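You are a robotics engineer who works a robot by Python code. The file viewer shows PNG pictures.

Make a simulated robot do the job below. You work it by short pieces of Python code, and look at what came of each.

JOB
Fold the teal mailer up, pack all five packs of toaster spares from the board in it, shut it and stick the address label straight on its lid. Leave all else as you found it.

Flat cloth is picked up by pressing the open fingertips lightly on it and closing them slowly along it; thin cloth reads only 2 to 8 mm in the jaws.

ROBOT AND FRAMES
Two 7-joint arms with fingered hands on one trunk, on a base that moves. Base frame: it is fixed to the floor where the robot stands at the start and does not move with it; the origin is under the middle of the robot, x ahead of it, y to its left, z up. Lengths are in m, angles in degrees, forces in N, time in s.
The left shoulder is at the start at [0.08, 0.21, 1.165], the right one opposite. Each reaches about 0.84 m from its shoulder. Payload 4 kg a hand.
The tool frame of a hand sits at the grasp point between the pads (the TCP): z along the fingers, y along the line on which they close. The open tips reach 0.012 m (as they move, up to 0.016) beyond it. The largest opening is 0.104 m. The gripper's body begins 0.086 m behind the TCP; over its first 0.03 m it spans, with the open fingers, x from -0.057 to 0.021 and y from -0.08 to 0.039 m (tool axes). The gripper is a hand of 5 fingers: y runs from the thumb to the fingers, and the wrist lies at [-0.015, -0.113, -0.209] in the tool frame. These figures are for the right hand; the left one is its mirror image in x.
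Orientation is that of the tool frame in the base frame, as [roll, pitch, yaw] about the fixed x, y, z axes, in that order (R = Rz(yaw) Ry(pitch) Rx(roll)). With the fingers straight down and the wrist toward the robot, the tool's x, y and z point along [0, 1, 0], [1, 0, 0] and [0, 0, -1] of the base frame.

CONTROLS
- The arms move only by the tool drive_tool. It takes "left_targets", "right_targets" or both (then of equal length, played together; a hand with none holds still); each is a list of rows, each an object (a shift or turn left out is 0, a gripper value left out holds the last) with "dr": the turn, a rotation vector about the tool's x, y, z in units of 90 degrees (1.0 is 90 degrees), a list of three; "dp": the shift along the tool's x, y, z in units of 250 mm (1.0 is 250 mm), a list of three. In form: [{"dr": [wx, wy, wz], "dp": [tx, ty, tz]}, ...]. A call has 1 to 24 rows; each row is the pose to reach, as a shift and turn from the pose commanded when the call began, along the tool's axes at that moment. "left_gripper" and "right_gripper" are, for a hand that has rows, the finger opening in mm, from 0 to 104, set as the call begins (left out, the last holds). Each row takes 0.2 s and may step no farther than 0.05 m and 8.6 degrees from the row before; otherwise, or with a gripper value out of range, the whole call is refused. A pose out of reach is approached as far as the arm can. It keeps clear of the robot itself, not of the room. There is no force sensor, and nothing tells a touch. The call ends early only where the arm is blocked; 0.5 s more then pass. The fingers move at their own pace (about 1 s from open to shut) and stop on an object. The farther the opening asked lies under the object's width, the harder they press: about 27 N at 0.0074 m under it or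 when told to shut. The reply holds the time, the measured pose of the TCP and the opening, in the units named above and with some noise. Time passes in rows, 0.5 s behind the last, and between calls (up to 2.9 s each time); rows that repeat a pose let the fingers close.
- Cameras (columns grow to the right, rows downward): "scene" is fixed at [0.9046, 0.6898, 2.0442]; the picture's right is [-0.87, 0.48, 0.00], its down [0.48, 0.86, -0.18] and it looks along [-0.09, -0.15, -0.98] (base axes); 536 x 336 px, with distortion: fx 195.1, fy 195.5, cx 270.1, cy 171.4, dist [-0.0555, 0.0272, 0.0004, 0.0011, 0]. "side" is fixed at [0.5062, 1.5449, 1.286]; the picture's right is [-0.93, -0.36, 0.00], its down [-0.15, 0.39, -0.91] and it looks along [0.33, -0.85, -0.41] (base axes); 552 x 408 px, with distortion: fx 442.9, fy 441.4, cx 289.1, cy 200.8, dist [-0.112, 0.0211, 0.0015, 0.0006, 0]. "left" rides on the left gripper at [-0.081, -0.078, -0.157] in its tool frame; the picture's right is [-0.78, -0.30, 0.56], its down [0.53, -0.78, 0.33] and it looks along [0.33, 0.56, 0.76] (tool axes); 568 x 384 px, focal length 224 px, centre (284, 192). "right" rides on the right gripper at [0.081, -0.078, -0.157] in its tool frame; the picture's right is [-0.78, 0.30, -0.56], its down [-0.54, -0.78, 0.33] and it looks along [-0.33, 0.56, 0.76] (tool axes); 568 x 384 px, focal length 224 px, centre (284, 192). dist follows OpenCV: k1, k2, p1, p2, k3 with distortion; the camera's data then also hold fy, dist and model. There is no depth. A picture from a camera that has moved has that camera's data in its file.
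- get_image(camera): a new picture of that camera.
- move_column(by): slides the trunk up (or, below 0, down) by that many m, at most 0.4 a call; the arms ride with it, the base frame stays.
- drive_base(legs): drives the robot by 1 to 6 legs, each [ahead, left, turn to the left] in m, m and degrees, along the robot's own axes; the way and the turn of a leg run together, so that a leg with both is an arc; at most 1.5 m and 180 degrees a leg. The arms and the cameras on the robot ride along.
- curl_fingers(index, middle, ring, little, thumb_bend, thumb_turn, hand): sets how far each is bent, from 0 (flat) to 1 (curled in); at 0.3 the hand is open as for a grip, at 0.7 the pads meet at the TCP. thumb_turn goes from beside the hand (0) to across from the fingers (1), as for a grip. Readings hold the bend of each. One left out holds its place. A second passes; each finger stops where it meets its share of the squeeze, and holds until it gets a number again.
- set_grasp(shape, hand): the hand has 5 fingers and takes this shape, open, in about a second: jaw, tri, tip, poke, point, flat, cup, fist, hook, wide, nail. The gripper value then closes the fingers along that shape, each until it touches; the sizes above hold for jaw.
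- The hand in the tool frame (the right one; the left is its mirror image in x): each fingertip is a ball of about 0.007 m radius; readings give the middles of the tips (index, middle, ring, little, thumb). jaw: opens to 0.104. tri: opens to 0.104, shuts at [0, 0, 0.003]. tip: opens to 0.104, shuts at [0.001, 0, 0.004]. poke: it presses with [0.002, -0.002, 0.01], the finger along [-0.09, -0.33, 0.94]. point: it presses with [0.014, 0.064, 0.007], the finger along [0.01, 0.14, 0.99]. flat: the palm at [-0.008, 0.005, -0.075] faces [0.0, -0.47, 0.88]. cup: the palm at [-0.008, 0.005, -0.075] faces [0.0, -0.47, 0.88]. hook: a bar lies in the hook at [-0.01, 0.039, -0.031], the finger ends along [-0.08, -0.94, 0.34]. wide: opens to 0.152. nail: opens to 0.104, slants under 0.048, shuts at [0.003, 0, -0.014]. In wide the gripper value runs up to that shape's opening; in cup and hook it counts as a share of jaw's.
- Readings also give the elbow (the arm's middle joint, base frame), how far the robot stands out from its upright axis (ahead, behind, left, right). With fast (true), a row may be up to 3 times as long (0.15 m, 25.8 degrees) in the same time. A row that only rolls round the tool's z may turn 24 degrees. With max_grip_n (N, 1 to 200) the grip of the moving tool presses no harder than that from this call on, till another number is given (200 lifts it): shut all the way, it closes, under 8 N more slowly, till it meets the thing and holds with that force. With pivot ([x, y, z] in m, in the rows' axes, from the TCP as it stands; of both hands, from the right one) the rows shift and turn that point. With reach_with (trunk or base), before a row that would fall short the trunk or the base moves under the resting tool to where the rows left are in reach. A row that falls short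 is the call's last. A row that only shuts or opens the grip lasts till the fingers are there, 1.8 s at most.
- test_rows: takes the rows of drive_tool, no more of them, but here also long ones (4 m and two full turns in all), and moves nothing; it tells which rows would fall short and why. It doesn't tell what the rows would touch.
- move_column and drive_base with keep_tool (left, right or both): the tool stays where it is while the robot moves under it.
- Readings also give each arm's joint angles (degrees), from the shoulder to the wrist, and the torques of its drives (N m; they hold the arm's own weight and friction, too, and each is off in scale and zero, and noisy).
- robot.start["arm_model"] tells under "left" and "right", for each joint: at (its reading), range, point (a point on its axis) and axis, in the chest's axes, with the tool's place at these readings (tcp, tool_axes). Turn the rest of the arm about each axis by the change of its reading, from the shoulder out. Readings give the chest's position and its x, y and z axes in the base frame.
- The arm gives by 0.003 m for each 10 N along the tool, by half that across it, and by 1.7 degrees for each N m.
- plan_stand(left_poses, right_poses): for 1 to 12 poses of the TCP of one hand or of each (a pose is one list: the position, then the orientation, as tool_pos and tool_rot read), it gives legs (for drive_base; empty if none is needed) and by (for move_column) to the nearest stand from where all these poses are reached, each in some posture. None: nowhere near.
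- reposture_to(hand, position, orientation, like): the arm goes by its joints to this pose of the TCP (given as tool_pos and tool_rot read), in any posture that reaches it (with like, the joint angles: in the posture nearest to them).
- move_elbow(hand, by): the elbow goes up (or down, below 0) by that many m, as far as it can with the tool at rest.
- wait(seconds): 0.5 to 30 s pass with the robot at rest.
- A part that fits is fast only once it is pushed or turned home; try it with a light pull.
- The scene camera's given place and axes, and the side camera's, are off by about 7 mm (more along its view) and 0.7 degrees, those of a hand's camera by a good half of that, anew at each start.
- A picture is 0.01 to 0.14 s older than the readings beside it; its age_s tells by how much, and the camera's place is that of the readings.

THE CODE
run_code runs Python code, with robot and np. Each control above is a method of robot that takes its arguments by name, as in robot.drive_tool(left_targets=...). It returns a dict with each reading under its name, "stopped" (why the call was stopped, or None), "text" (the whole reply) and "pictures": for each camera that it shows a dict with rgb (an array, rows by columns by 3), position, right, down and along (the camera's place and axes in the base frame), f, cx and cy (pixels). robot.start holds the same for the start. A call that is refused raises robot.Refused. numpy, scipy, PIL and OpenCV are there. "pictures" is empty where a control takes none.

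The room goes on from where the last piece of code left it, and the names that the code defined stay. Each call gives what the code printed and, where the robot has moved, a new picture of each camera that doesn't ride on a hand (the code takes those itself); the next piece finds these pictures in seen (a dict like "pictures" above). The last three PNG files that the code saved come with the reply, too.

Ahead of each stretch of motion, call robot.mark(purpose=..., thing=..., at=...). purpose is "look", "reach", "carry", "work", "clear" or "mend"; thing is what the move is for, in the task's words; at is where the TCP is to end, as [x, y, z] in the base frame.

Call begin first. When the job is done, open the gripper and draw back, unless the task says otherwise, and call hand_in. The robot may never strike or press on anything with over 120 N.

Request:
begin()

```text
The code runs in /workdir/runs/start0.
time_s: 0.0
left_tool_pos: [0.5433, 0.2874, 1.0078]
left_tool_rot: [-179.8, 0.0, 90.0]
left_finger_gap: 0.1037
left_shape: jaw
left_bend: [0.3, 0.3, 0.3, 0.3, 0.3, 0.97]
left_fingertips: [[-0.0052, 0.0582, 0.0027], [0.0104, 0.059, 0.0041], [0.0282, 0.0602, -0.0001], [0.0435, 0.057, -0.0194], [-0.0007, -0.0589, 0.0021]]
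left_joint angles: [14.5, 49.5, 0.3, 98.0, 9.2, -111.1, -8.6]
left_joint torques: [-0.4, 11.78, 0.61, 3.36, 0.08, 0.79, -0.13]
left_elbow: [0.2873, 0.2634, 0.9546]
right_tool_pos: [0.4145, -0.1067, 0.9512]
right_tool_rot: [-179.9, 0.0, 90.1]
right_finger_gap: 0.1036
right_shape: jaw
right_bend: [0.3, 0.3, 0.3, 0.3, 0.3, 0.97]
right_fingertips: [[0.0053, 0.0581, 0.0024], [-0.0113, 0.0598, 0.0044], [-0.0281, 0.0593, -0.0007], [-0.0429, 0.0575, -0.0192], [-0.0002, -0.0595, 0.0021]]
right_joint angles: [-32.8, 26.6, 11.8, 126.2, -19.3, -115.1, 6.4]
right_joint torques: [-0.26, 8.02, -0.29, 3.78, -0.13, 1.26, 0.2]
right_elbow: [0.1766, -0.1449, 0.8886]
trunk travel left (down, up): [-0.54, 0.3]
robot x, y, heading: [0.003, -0.0025, -0.2]
stands out: [0.62, 0.27, 0.35, 0.299]
chest position: [0.0022, 0.0008, 1.1658]
chest axes: [[1.0, 0.0, -0.0025], [0.0, 1.0, -0.0006], [0.0025, 0.0006, 1.0]]
at 0 s; pictures: scene, side
```

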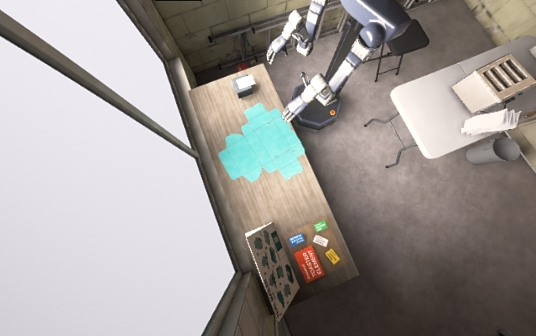

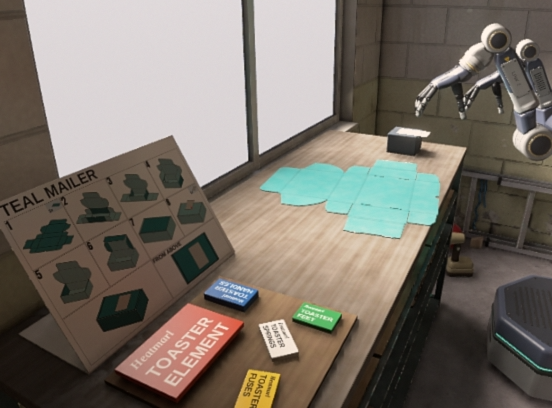

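```python
from PIL import Image
import cv2, json
print(robot.start.keys())
print(robot.start['arm_model'])
print(robot.start['text'])
P={}
for c in ['scene','side','left','right']:
    r=robot.get_image(camera=c)
    print(r.keys())
    p=r['pictures'][c]
    P[c]=p
    print(c,{k:v for k,v in p.items() if k!='rgb'})
def up(a,s): 
    return Image.fromarray(a).resize((int(a.shape[1]*s),int(a.shape[0]*s)),Image.LANCZOS)
up(P['side']['rgb'],3).save('side.png')
up(P['left']['rgb'],2).save('left.png')
up(P['right']['rgb'],2).save('right.png')
```

```text
dict_keys(['stopped', 'text', 'time_s', 'left_tool_pos', 'left_tool_rot', 'left_finger_gap', 'left_shape', 'left_bend', 'left_fingertips', 'left_joint angles', 'left_joint torques', 'left_elbow', 'right_tool_pos', 'right_tool_rot', 'right_finger_gap', 'right_shape', 'right_bend', 'right_fingertips', 'right_joint angles', 'right_joint torques', 'right_elbow', 'trunk travel left (down, up)', 'robot x, y, heading', 'stands out', 'chest position', 'chest axes', 'pictures', 'arm_model'])
{'left': {'at': [14.52, 49.52, 0.33, 97.96, 9.24, -111.09, -8.64], 'range': [[-107.0, 107.0], [-66.0, 124.0], [-147.0, 147.0], [2.0, 147.0], [-164.0, 164.0], [-115.0, 115.0], [-172.0, 172.0]], 'point': [[0.077, 0.2093, 0.0704], [0.0771, 0.2093, 0.0004], [0.1435, 0.2265, -0.0578], [0.286, 0.2633, -0.209], [0.3193, 0.2724, -0.1172], [0.4247, 0.3009, 0.0551], [0.4671, 0.301, -0.0007]], 'axis': [[-0.0025, -0.0006, 1.0], [0.2507, -0.9681, 0.0], [-0.7379, -0.1911, 0.6472], [0.2543, -0.9671, 0.0044], [-0.5169, -0.1397, -0.8446], [0.1197, -0.9887, 0.0903], [-0.6049, -0.0005, 0.7963]], 'slides': [False, False, False, False, False, False, False], 'tcp': [0.539, 0.2861, -0.1537], 'tool_axes': [[-0.0001, 1.0, 0.0006], [1.0, 0.0001, 0.0039], [0.0039, 0.0006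, -1.0]]}, 'right': {'at': [-32.77, 26.56, 11.8, 126.17, -19.33, -115.13, 6.39], 'range': [[-107.0, 107.0], [-66.0, 124.0], [-147.0, 147.0], [2.0, 147.0], [-164.0, 164.0], [-115.0, 115.0], [-172.0, 172.0]], 'point': [[0.077, -0.2107, 0.0702], [0.0771, -0.2107, 0.0002], [0.1112, -0.1889, -0.0802], [0.1737, -0.144, -0.2767], [0.2017, -0.1418, -0.1827], [0.2955, -0.1213, -0.0027], [0.3378, -0.1213, -0.0584]], 'axis': [[0.0025, 0.0006, -1.0], [0.5412, -0.8409, 0.0008], [0.3782, 0.2426, -0.8934], [0.3763, -0.922, -0.0911], [0.4596, 0.1004, 0.8824], [0.0888, -0.9938, 0.0668], [0.6048, 0.0005, -0.7964]], 'slides': [False, False, False, False, False, False, False], 'tcp': [0.4097, -0.1062, -0.2115], 'tool_axes': [[-0.0001, 1.0, 0.0005], [1.0, 0.0001, 0.0038], [0.0038, 0.0005, -1.0]]}}
time_s: 0.0
left_tool_pos: [0.5433, 0.2874, 1.0078]
left_tool_rot: [-179.8, 0.0, 90.0]
left_finger_gap: 0.1037
left_shape: jaw
left_bend: [0.3, 0.3, 0.3, 0.3, 0.3, 0.97]
left_fingertips: [[-0.0052, 0.0582, 0.0027], [0.0104, 0.059, 0.0041], [0.0282, 0.0602, -0.0001], [0.0435, 0.057, -0.0194], [-0.0007, -0.0589, 0.0021]]
left_joint angles: [14.5, 49.5, 0.3, 98.0, 9.2, -111.1, -8.6]
left_joint torques: [-0.4, 11.78, 0.61, 3.36, 0.08, 0.79, -0.13]
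left_elbow: [0.2873, 0.2634, 0.9546]
right_tool_pos: [0.4145, -0.1067, 0.9512]
right_tool_rot: [-179.9, 0.0, 90.1]
right_finger_gap: 0.1036
right_shape: jaw
right_bend: [0.3, 0.3, 0.3, 0.3, 0.3, 0.97]
right_fingertips: [[0.0053, 0.0581, 0.0024], [-0.0113, 0.0598, 0.0044], [-0.0281, 0.0593, -0.0007], [-0.0429, 0.0575, -0.0192], [-0.0002, -0.0595, 0.0021]]
right_joint angles: [-32.8, 26.6, 11.8, 126.2, -19.3, -115.1, 6.4]
right_joint torques: [-0.26, 8.02, -0.29, 3.78, -0.13, 1.26, 0.2]
right_elbow: [0.1766, -0.1449, 0.8886]
trunk travel left (down, up): [-0.54, 0.3]
robot x, y, heading: [0.003, -0.0025, -0.2]
stands out: [0.62, 0.27, 0.35, 0.299]
chest position: [0.0022, 0.0008, 1.1658]
chest axes: [[1.0, 0.0, -0.0025], [0.0, 1.0, -0.0006], [0.0025, 0.0006, 1.0]]
dict_keys(['stopped', 'text', 'taken', 'pictures'])
scene {'position': array([0.9046, 0.6898, 2.0442]), 'right': array([-0.8746,  0.4849,  0.    ]), 'down': array([ 0.4772,  0.8607, -0.1772]), 'along': array([-0.0859, -0.155 , -0.9842]), 'f': 195.1, 'cx': 270.1, 'cy': 171.4, 'fy': 195.5, 'dist': array([-0.0555,  0.0272,  0.0004,  0.0011,  0.    ]), 'model': 'radial', 'age_s': 0.077}
dict_keys(['stopped', 'text', 'taken', 'pictures'])
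side {'position': array([0.5062, 1.5449, 1.286 ]), 'right': array([-0.933 , -0.3598,  0.    ]), 'down': array([-0.1489,  0.3861, -0.9104]), 'along': array([ 0.3276, -0.8494, -0.4138]), 'f': 442.9, 'cx': 289.1, 'cy': 200.8, 'fy': 441.4, 'dist': array([-0.112 ,  0.0211,  0.0015,  0.0006,  0.    ]), 'model': 'radial', 'age_s': 0.043}
dict_keys(['stopped', 'text', 'taken', 'pictures'])
left {'position': array([0.4671, 0.2063, 1.1649]), 'right': array([-0.2975, -0.7767, -0.5552]), 'down': array([-0.7769,  0.5349, -0.332 ]), 'along': array([ 0.5548,  0.3325, -0.7626]), 'f': 224.2, 'cx': 284.0, 'cy': 192.0, 'age_s': 0.018}
dict_keys(['stopped', 'text', 'taken', 'pictures'])
right {'position': array([ 0.3363, -0.0235,  1.109 ]), 'right': array([ 0.2956, -0.7763,  0.5568]), 'down': array([-0.7777, -0.534 , -0.3318]), 'along': array([ 0.5548, -0.3349, -0.7615]), 'f': 224.2, 'cx': 284.0, 'cy': 192.0, 'age_s': 0.021}
at 0 s; pictures: side.png, left.png, right.png
```

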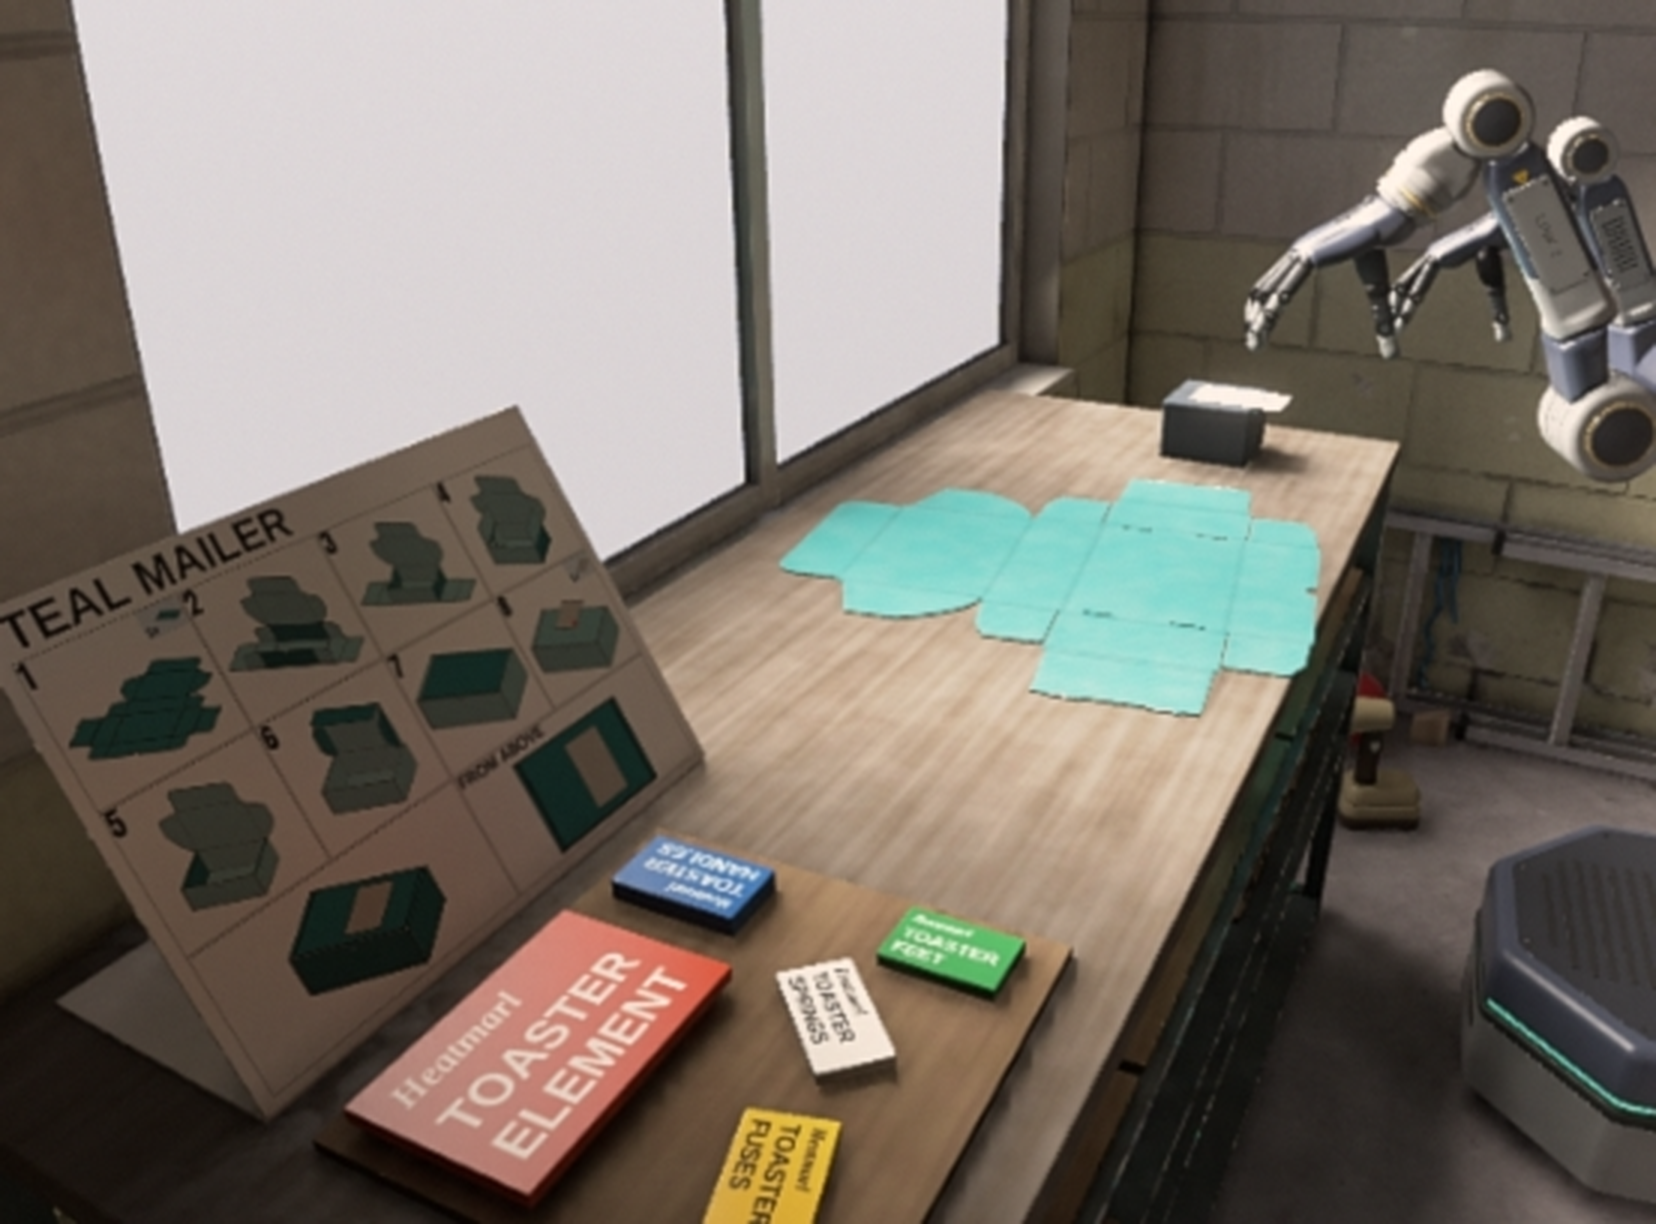

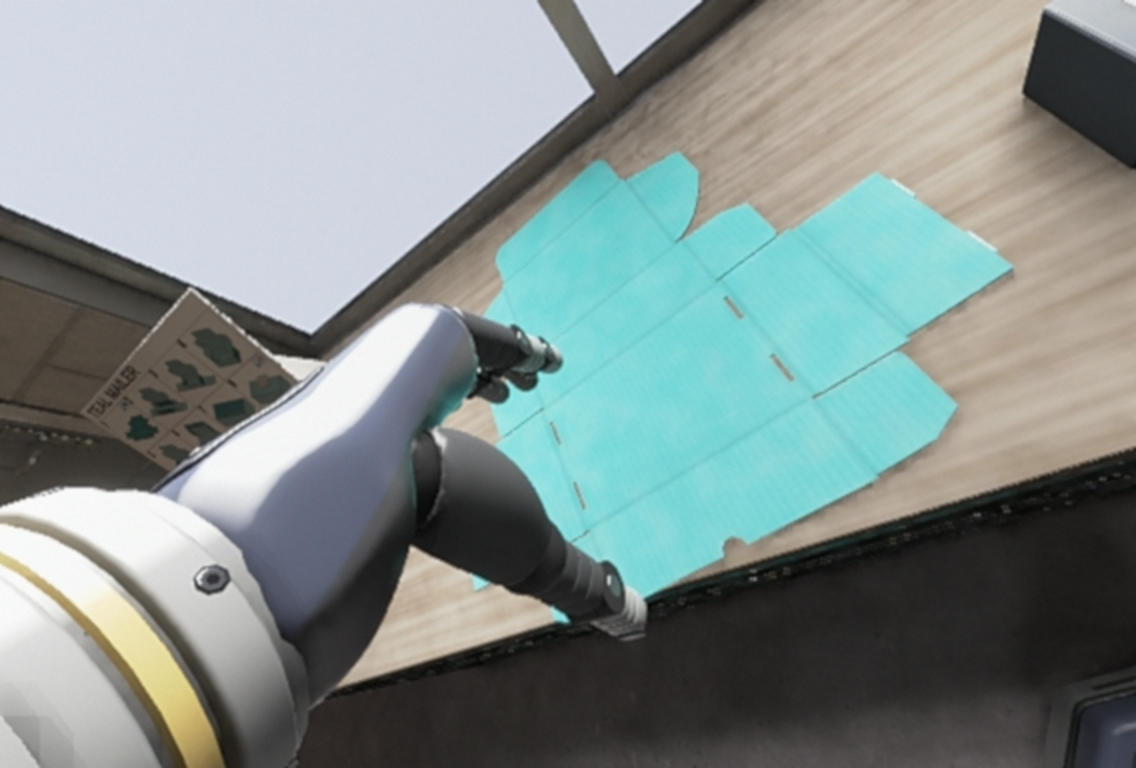

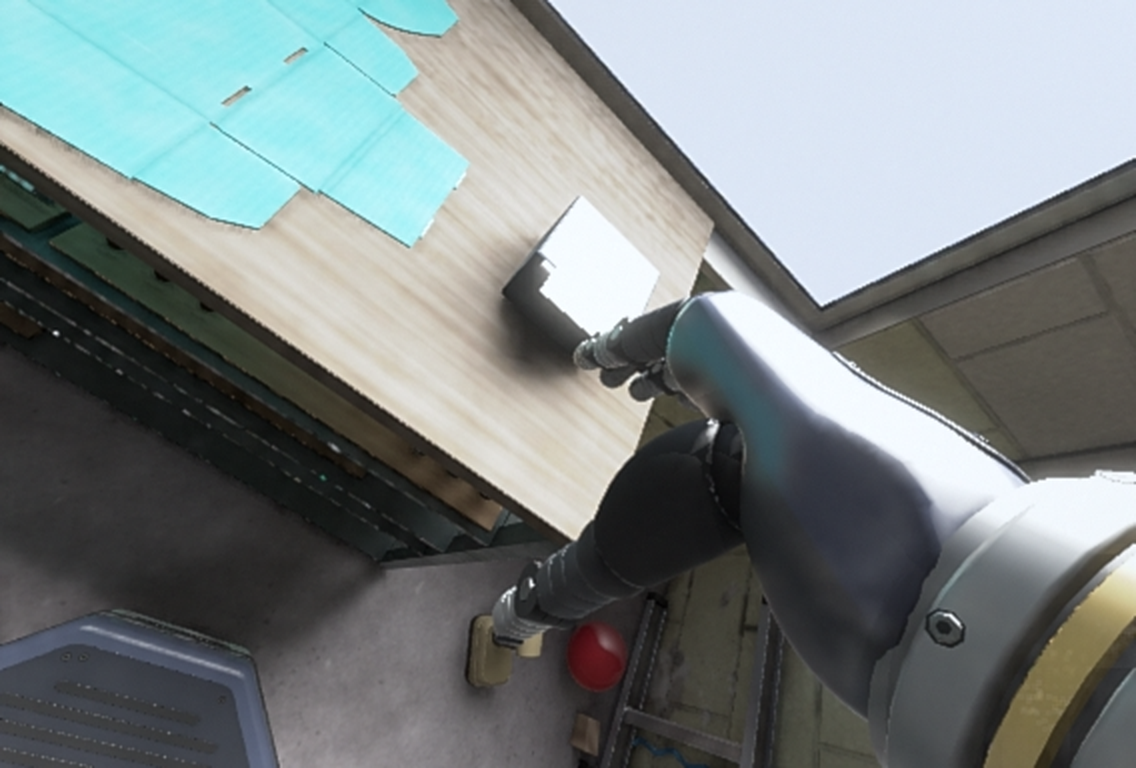

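```python
def grab(c,n=1):
    ims=[];p=None
    for i in range(n):
        p=robot.get_image(camera=c)['pictures'][c]
        ims.append(p['rgb'].astype(np.float32))
    p=dict(p); p['avg']=np.mean(ims,0); p['rgb']=np.clip(p['avg'],0,255).astype(np.uint8)
    return p
S0=grab('side',12); C0=grab('scene',12); L0=grab('left',6); R0=grab('right',6)
src=np.float32([[-14,215],[172,135],[235,254],[88,372]])
W,H=1600,1130
dst=np.float32([[0,0],[W,0],[W,H],[0,H]])
M=cv2.getPerspectiveTransform(src,dst)
im=cv2.warpPerspective(S0['avg'],M,(W,H),flags=cv2.INTER_CUBIC)
im=np.clip((im/150.)**0.8*255,0,255).astype(np.uint8)
Image.fromarray(im).save('card.png')
up(C0['rgb'][50:336,170:380],5).save('scene.png')
```

```text
code2:15: RuntimeWarning: invalid value encountered in power
  im=np.clip((im/150.)**0.8*255,0,255).astype(np.uint8)
code2:15: RuntimeWarning: invalid value encountered in cast
  im=np.clip((im/150.)**0.8*255,0,255).astype(np.uint8)
at 0 s; pictures: card.png, scene.png
```

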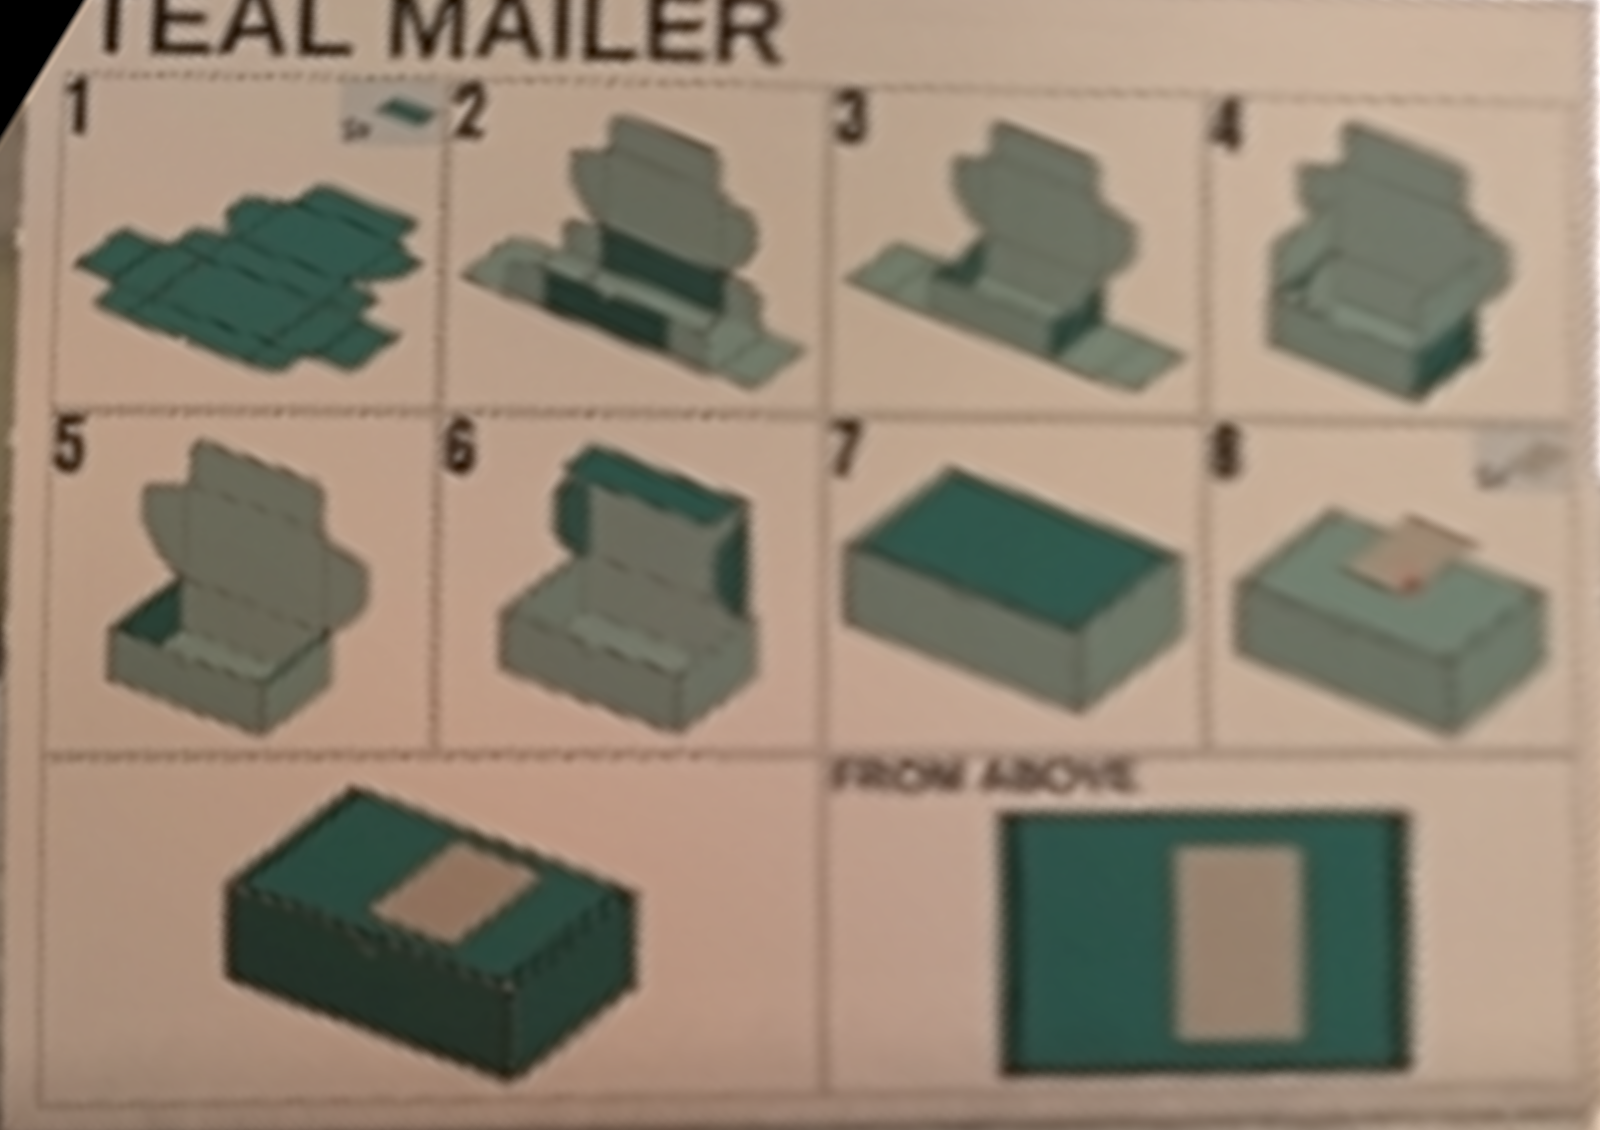

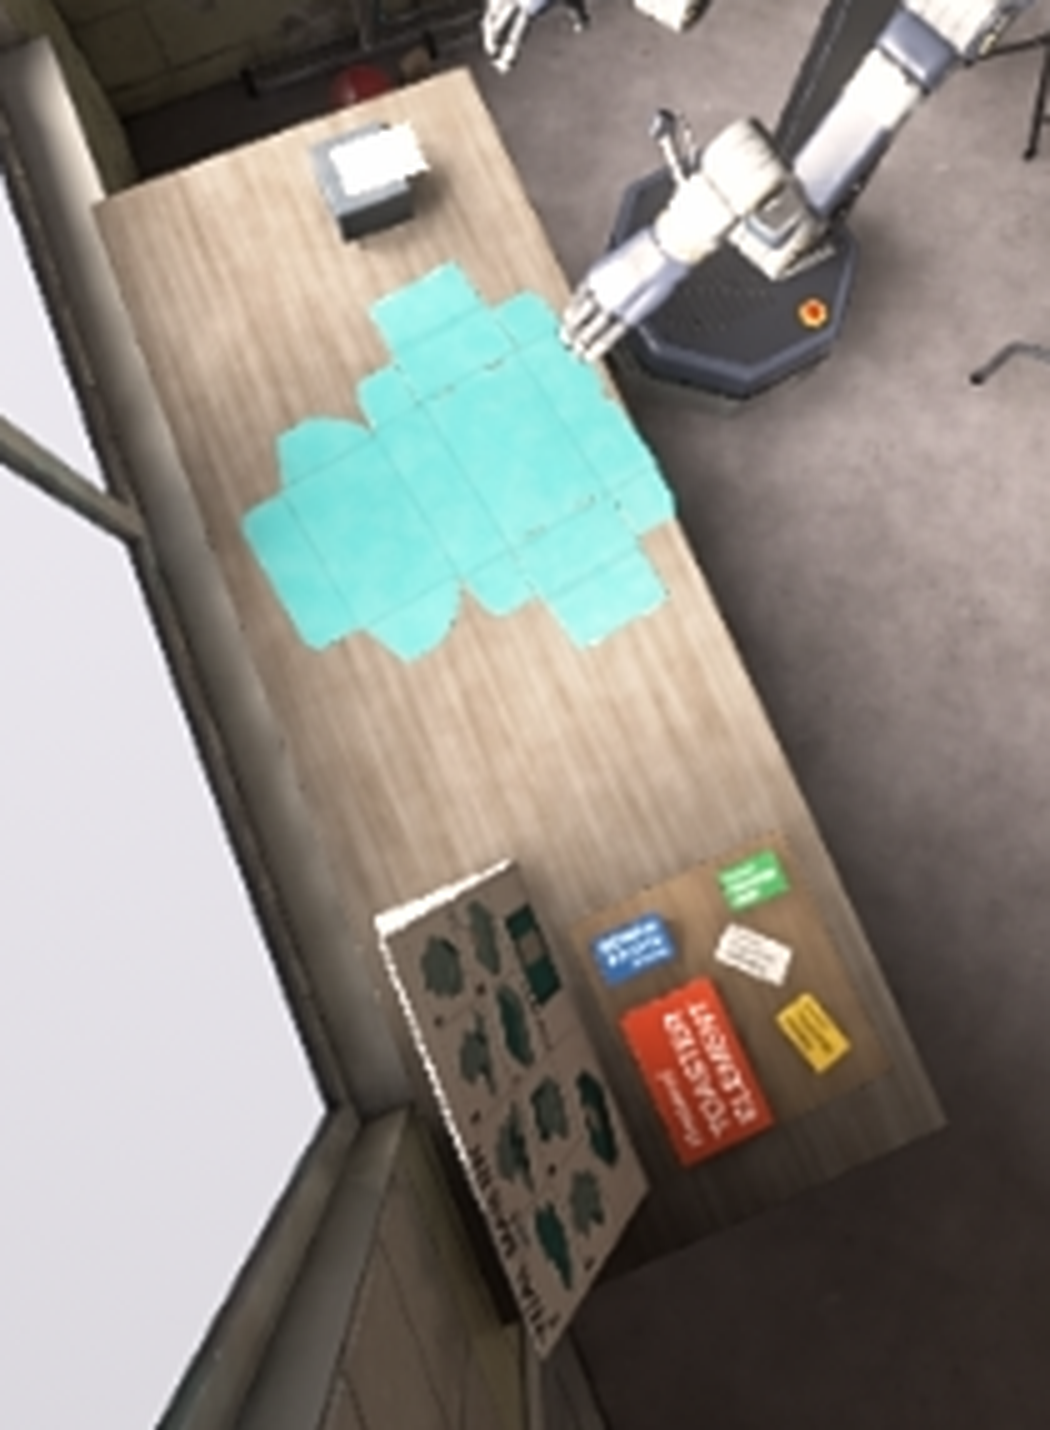

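```python
from scipy.spatial.transform import Rotation as Rot
from scipy.optimize import least_squares
from PIL import ImageDraw
def Kd(p):
    K=np.array([[p['f'],0,p['cx']],[0,p.get('fy',p['f']),p['cy']],[0,0,1.]])
    return K,np.array(p.get('dist',np.zeros(5)),float)
def Rc(p):
    R=np.array([p['right'],p['down'],p['along']],float)
    U,s,V=np.linalg.svd(R); return U@V
def proj(p,X):
    X=np.atleast_2d(np.array(X,float)); Y=(X-p['position'])@Rc(p).T
    K,d=Kd(p)
    x=Y[:,0]/Y[:,2]; y=Y[:,1]/Y[:,2]; r2=x*x+y*y
    k=1+d[0]*r2+d[1]*r2**2+d[4]*r2**3
    xd=x*k+2*d[2]*x*y+d[3]*(r2+2*x*x); yd=y*k+d[2]*(r2+2*y*y)+2*d[3]*x*y
    uv=np.stack([K[0,0]*xd+K[0,2],K[1,1]*yd+K[1,2]],1)
    uv[Y[:,2]<=0.005]=np.nan
    return uv
def ray(p,uv):
    K,d=Kd(p); uv=np.atleast_2d(np.array(uv,float))
    n=cv2.undistortPoints(uv.reshape(-1,1,2),K,d).reshape(-1,2)
    v=np.c_[n,np.ones(len(n))]@Rc(p)
    return v/np.linalg.norm(v,axis=1,keepdims=True)
def onz(p,uv,z):
    v=ray(p,uv); t=(z-p['position'][2])/v[:,2]
    return p['position']+v*t[:,None]
def tri(obs):
    A=np.zeros((3,3));b=np.zeros(3)
    for p,uv in obs:
        v=ray(p,uv)[0]; M=np.eye(3)-np.outer(v,v); A+=M; b+=M@p['position']
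    X=np.linalg.solve(A,b)
    return X,[np.round(proj(p,X)[0]-uv,1) for p,uv in obs]
def crop(p,x0,y0,x1,y1,s,name=None,grid=10,gain=1.0,gamma=1.0):
    a=p['avg'] if 'avg' in p else p['rgb'].astype(np.float32)
    # pixel centre coords
    us=np.arange(x0,x1,1/s); vs=np.arange(y0,y1,1/s)
    U,V=np.meshgrid(us.astype(np.float32),vs.astype(np.float32))
    im=cv2.remap(a.astype(np.float32),U,V,cv2.INTER_CUBIC)
    im=(np.clip(im*gain/255,0,1)**gamma*255).astype(np.uint8)
    I=Image.fromarray(im); D=ImageDraw.Draw(I)
    if grid:
        for u in range(int(np.ceil(x0/grid))*grid,int(x1),grid):
            D.line([((u-x0)*s,0),((u-x0)*s,8)],fill=(255,0,0)); D.text(((u-x0)*s+2,8),str(u),fill=(255,0,0))
        for v in range(int(np.ceil(y0/grid))*grid,int(y1),grid):
            D.line([(0,(v-y0)*s),(8,(v-y0)*s)],fill=(255,0,0)); D.text((10,(v-y0)*s-5),str(v),fill=(255,0,0))
    if name: I.save(name)
    return I
def ortho(p,z,xr,yr,ppm=2000,name=None,grid=0.05,gain=1.0,gamma=1.0):
    # picture: up = +x, left = +y
    xs=np.arange(xr[1],xr[0],-1/ppm); ys=np.arange(yr[1],yr[0],-1/ppm)
    Y,X=np.meshgrid(ys,xs)
    uv=proj(p,np.stack([X.ravel(),Y.ravel(),np.full(X.size,z)],1)); uv=np.nan_to_num(uv,nan=-100).astype(np.float32)
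    a=p['avg'] if 'avg' in p else p['rgb'].astype(np.float32)
    im=cv2.remap(a.astype(np.float32),uv[:,0].reshape(X.shape),uv[:,1].reshape(X.shape),cv2.INTER_CUBIC)
    im=(np.clip(im*gain/255,0,1)**gamma*255).astype(np.uint8)
    I=Image.fromarray(im); D=ImageDraw.Draw(I)
    if grid:
        for x in np.arange(np.ceil(xr[0]/grid)*grid,xr[1],grid):
            r=(xr[1]-x)*ppm; D.text((2,r-5),'%.2f'%x,fill=(255,0,0))
            for y in np.arange(np.ceil(yr[0]/grid)*grid,yr[1],grid):
                c=(yr[1]-y)*ppm; D.line([(c-3,r),(c+3,r)],fill=(255,0,0)); D.line([(c,r-3),(c,r+3)],fill=(255,0,0))
        for y in np.arange(np.ceil(yr[0]/grid)*grid,yr[1],grid):
            D.text(((yr[1]-y)*ppm-10,2),'%.2f'%y,fill=(255,0,0))
    if name: I.save(name)
    return I
# quick triangulation (coordinates from the 2x / 3x pictures)
def h(u,v,s): return np.array([(u+.5)/s-.5,(v+.5)/s-.5])
def sc(u,v): return h(u,v,5)+[170,50]
print(tri([(L0,h(1013,269,2)),(R0,h(411,247,2)),(S0,h(1249,490,3)),(C0,sc(452,262))]))
print(tri([(L0,h(877,172,2)),(R0,h(469,163,2)),(S0,h(1130,479,3)),(C0,sc(370,308))]))
print(tri([(L0,h(957,406,2)),(R0,h(259,229,2))]))
print(tri([(L0,h(813,398,2)),(R0,h(211,123,2))]))
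print(tri([(L0,h(717,279,2)),(R0,h(324,43,2))]))
print(tri([(S0,h(1030,689,3)),(C0,sc(583,650))]))
print(tri([(S0,h(1201,715,3)),(C0,sc(668,603))]))
print(tri([(S0,h(1400,441,3)),(C0,sc(468,66))]))
```

```text
(array([0.61421459, 0.01705941, 0.76760237]), [array([ 3.4, -0.5]), array([ 0.7, -0.9]), array([0.3, 0. ]), array([0. , 0.6])])
(array([0.75237514, 0.02335406, 0.76779804]), [array([1.3, 1.1]), array([ 1. , -0.4]), array([ 1. , -0.6]), array([-0.3,  0.8])])
(array([0.54870883, 0.10638523, 0.75983064]), [array([0.1, 1.6]), array([ 1.6, -0.5])])
(array([0.60312551, 0.17951763, 0.76268258]), [array([0. , 1.4]), array([ 1.7, -0.3])])
(array([0.7569312 , 0.18486589, 0.76612321]), [array([0.1, 1.7]), array([ 1.7, -0.6])])
(array([0.72878917, 0.58887193, 0.76620628]), [array([ 0.9, -0.1]), array([-0.2,  0.2])])
(array([0.5931541 , 0.58783023, 0.76703515]), [array([-1.3,  0.2]), array([ 0.3, -0.3])])
(array([ 0.44301884, -0.25678602,  0.77087351]), [array([ 1. , -0.3]), array([-0.4,  0.4])])
at 0 s; pictures: none, as the robot has not moved
```

```python
ortho(L0,0.766,(0.45,1.15),(-0.05,0.65),1800,'oL.png',gamma=1.8)
ortho(S0,0.766,(0.45,1.15),(-0.05,0.65),1800,'oS.png',gamma=1.8)
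ortho(C0,0.766,(0.45,1.15),(-0.05,0.65),1800,'oC.png',gamma=1.8)
```

```text
at 0 s; pictures: oL.png, oS.png, oC.png
```

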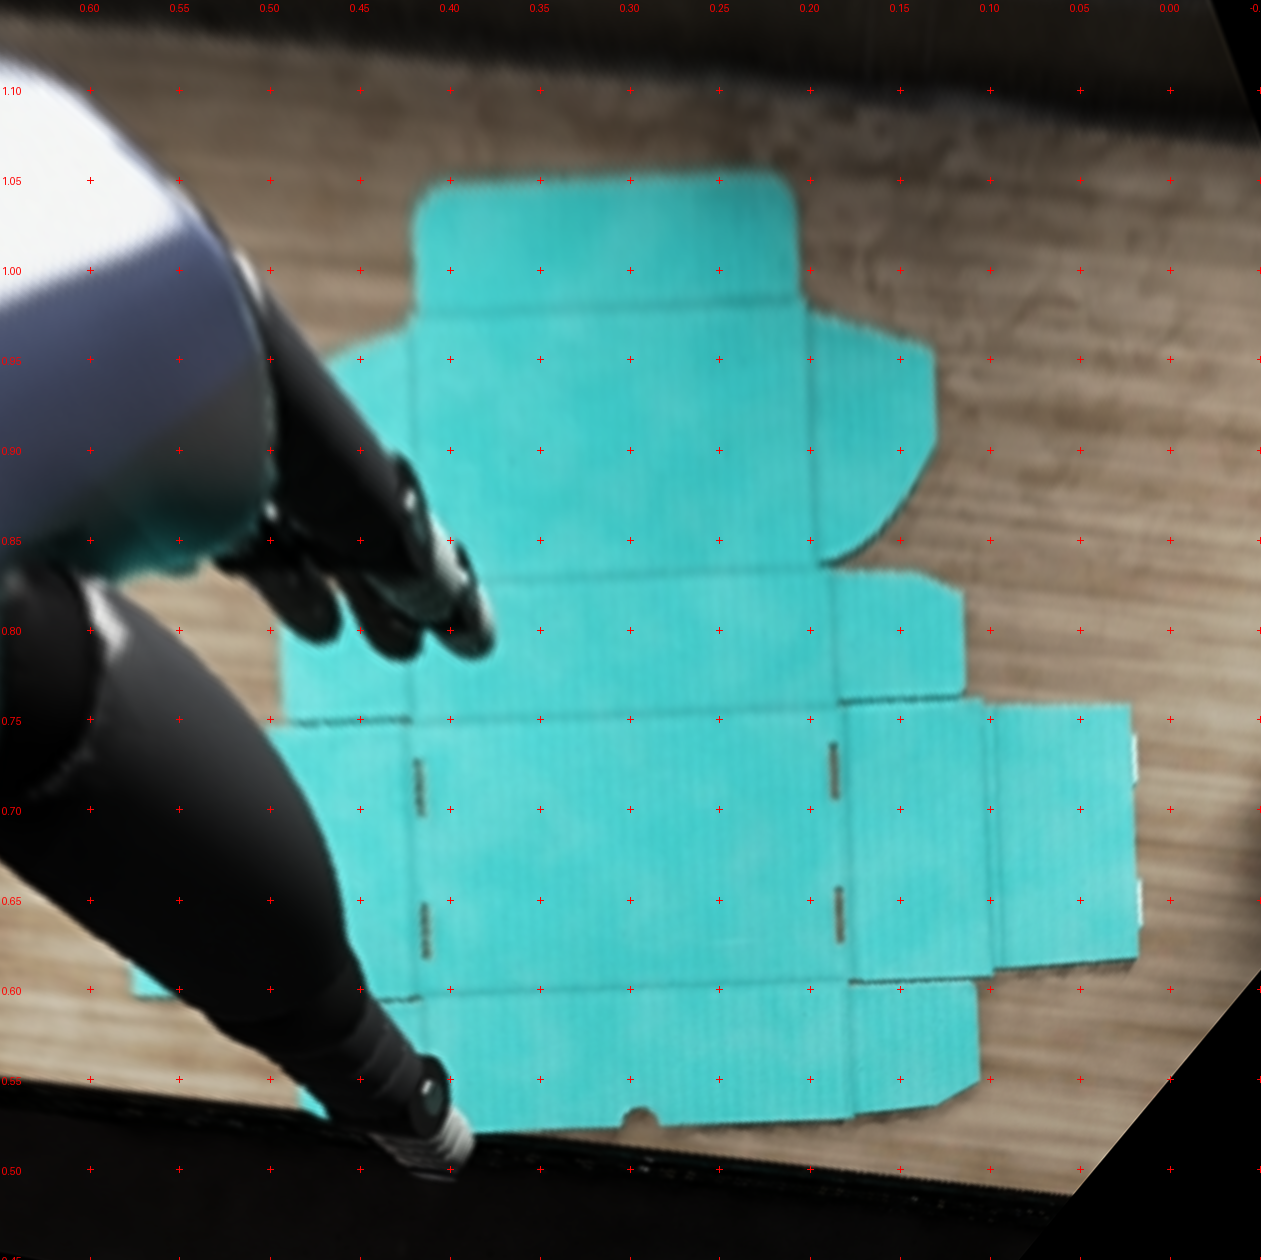

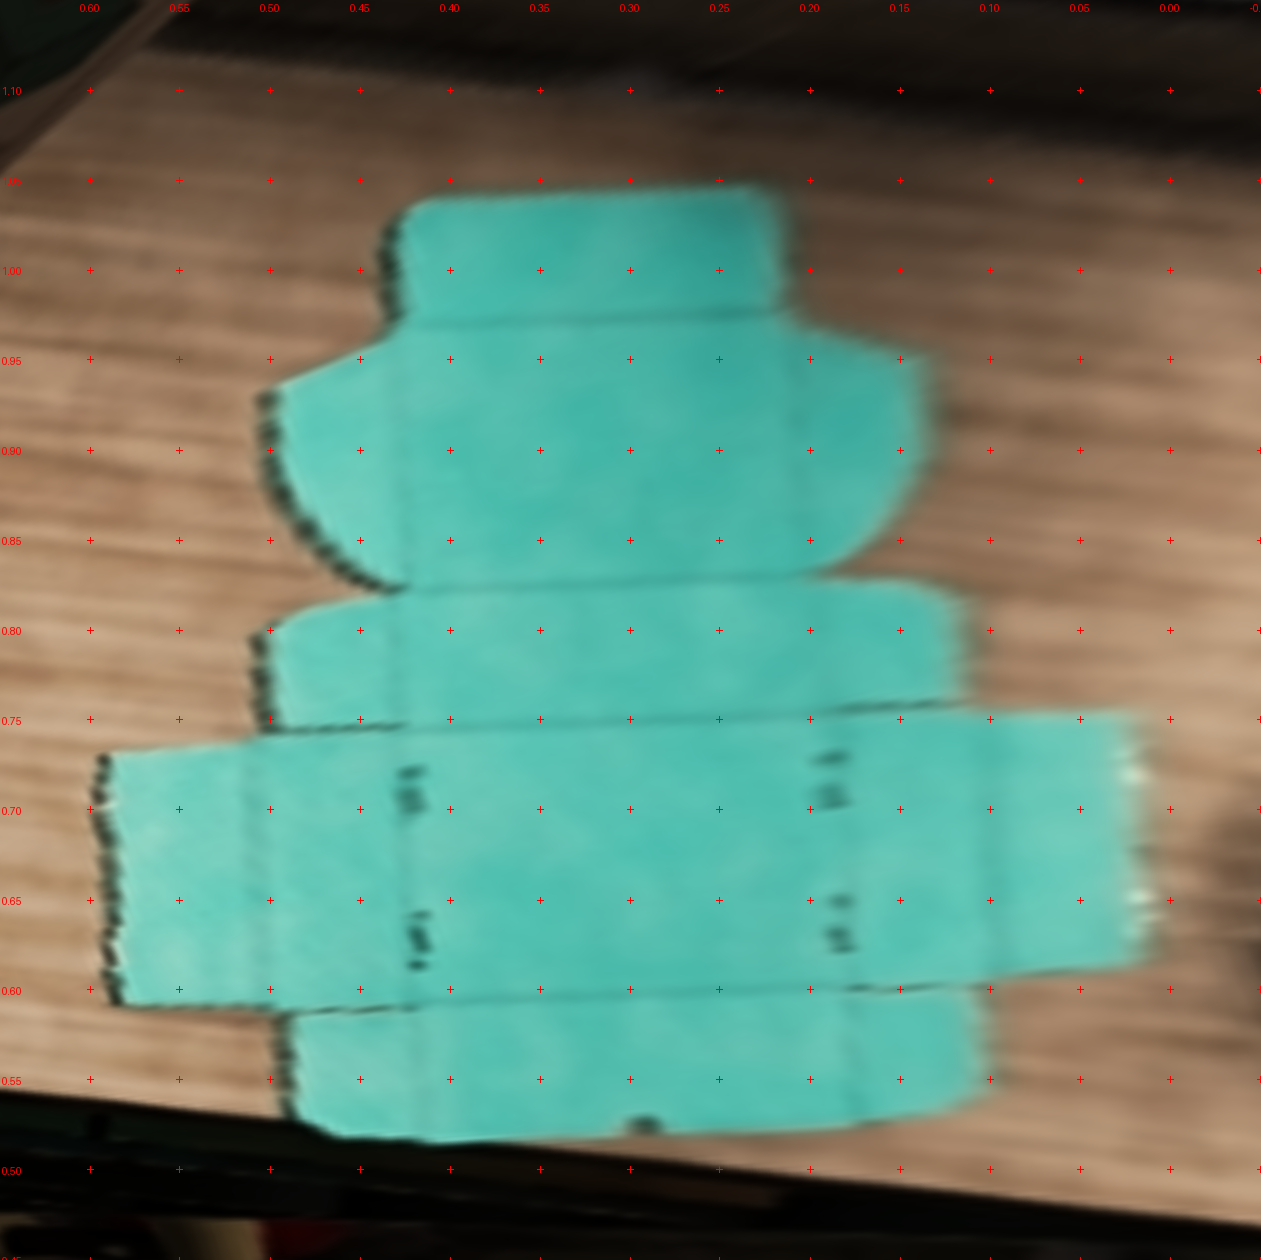

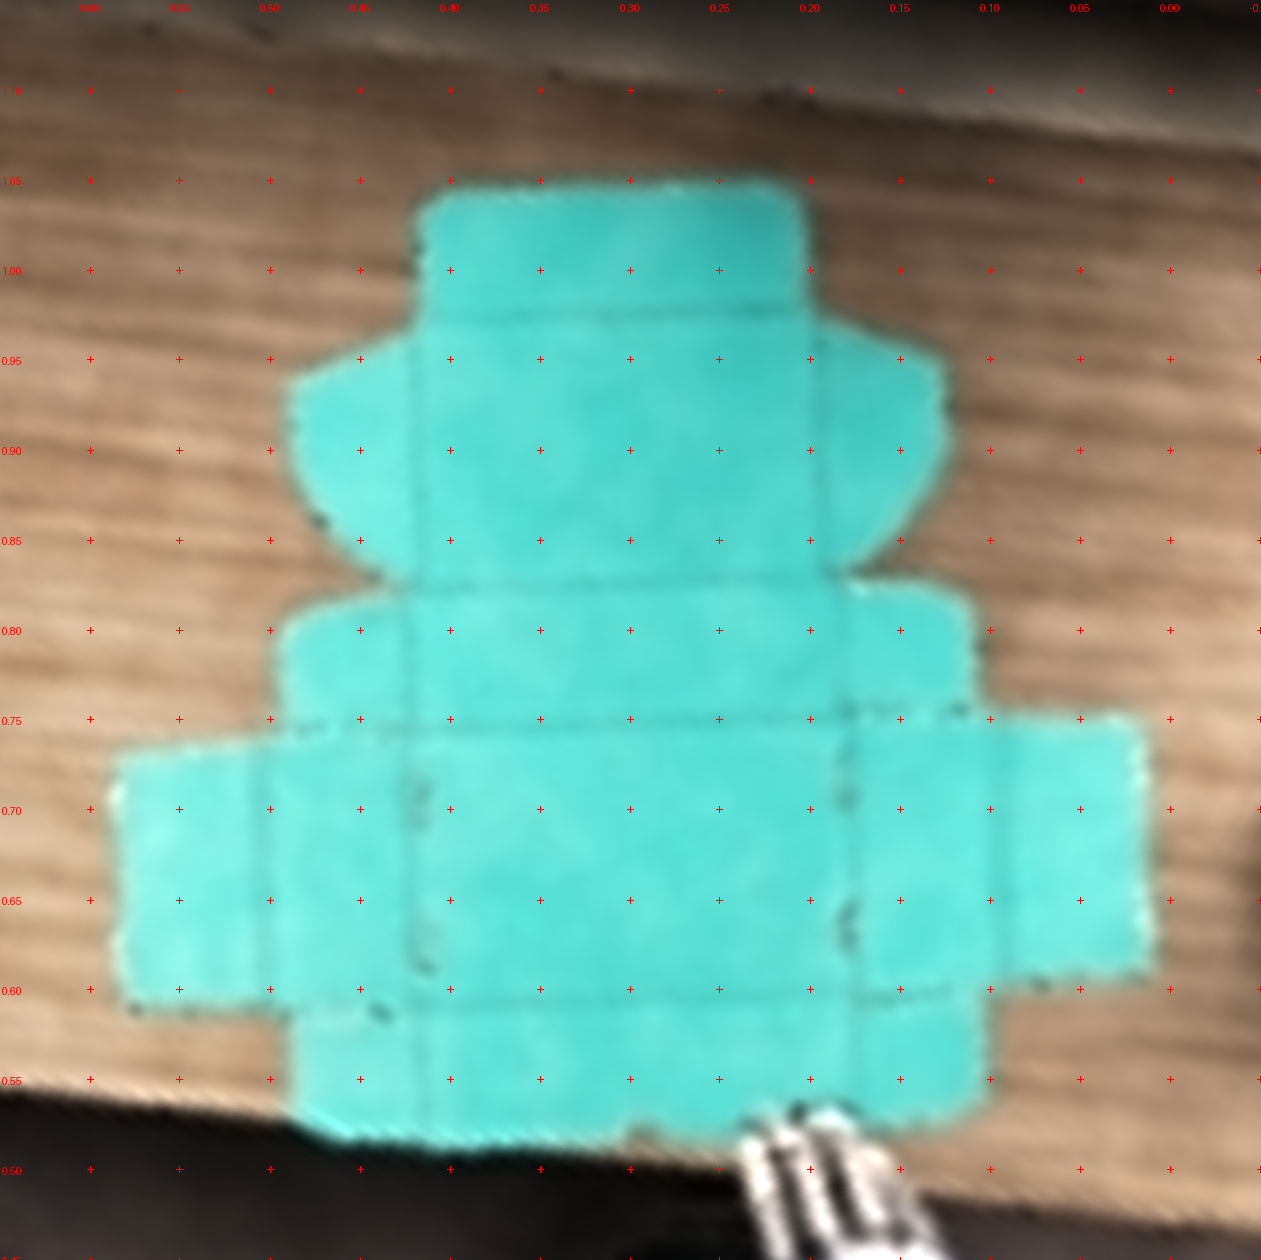

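```python
crop(S0,250,150,450,250,8,'a.png')
crop(L0,380,60,530,260,7,'b.png')
crop(R0,60,0,350,180,5,'c.png',gamma=1.6)
```

```text
at 0 s; pictures: a.png, b.png, c.png
```

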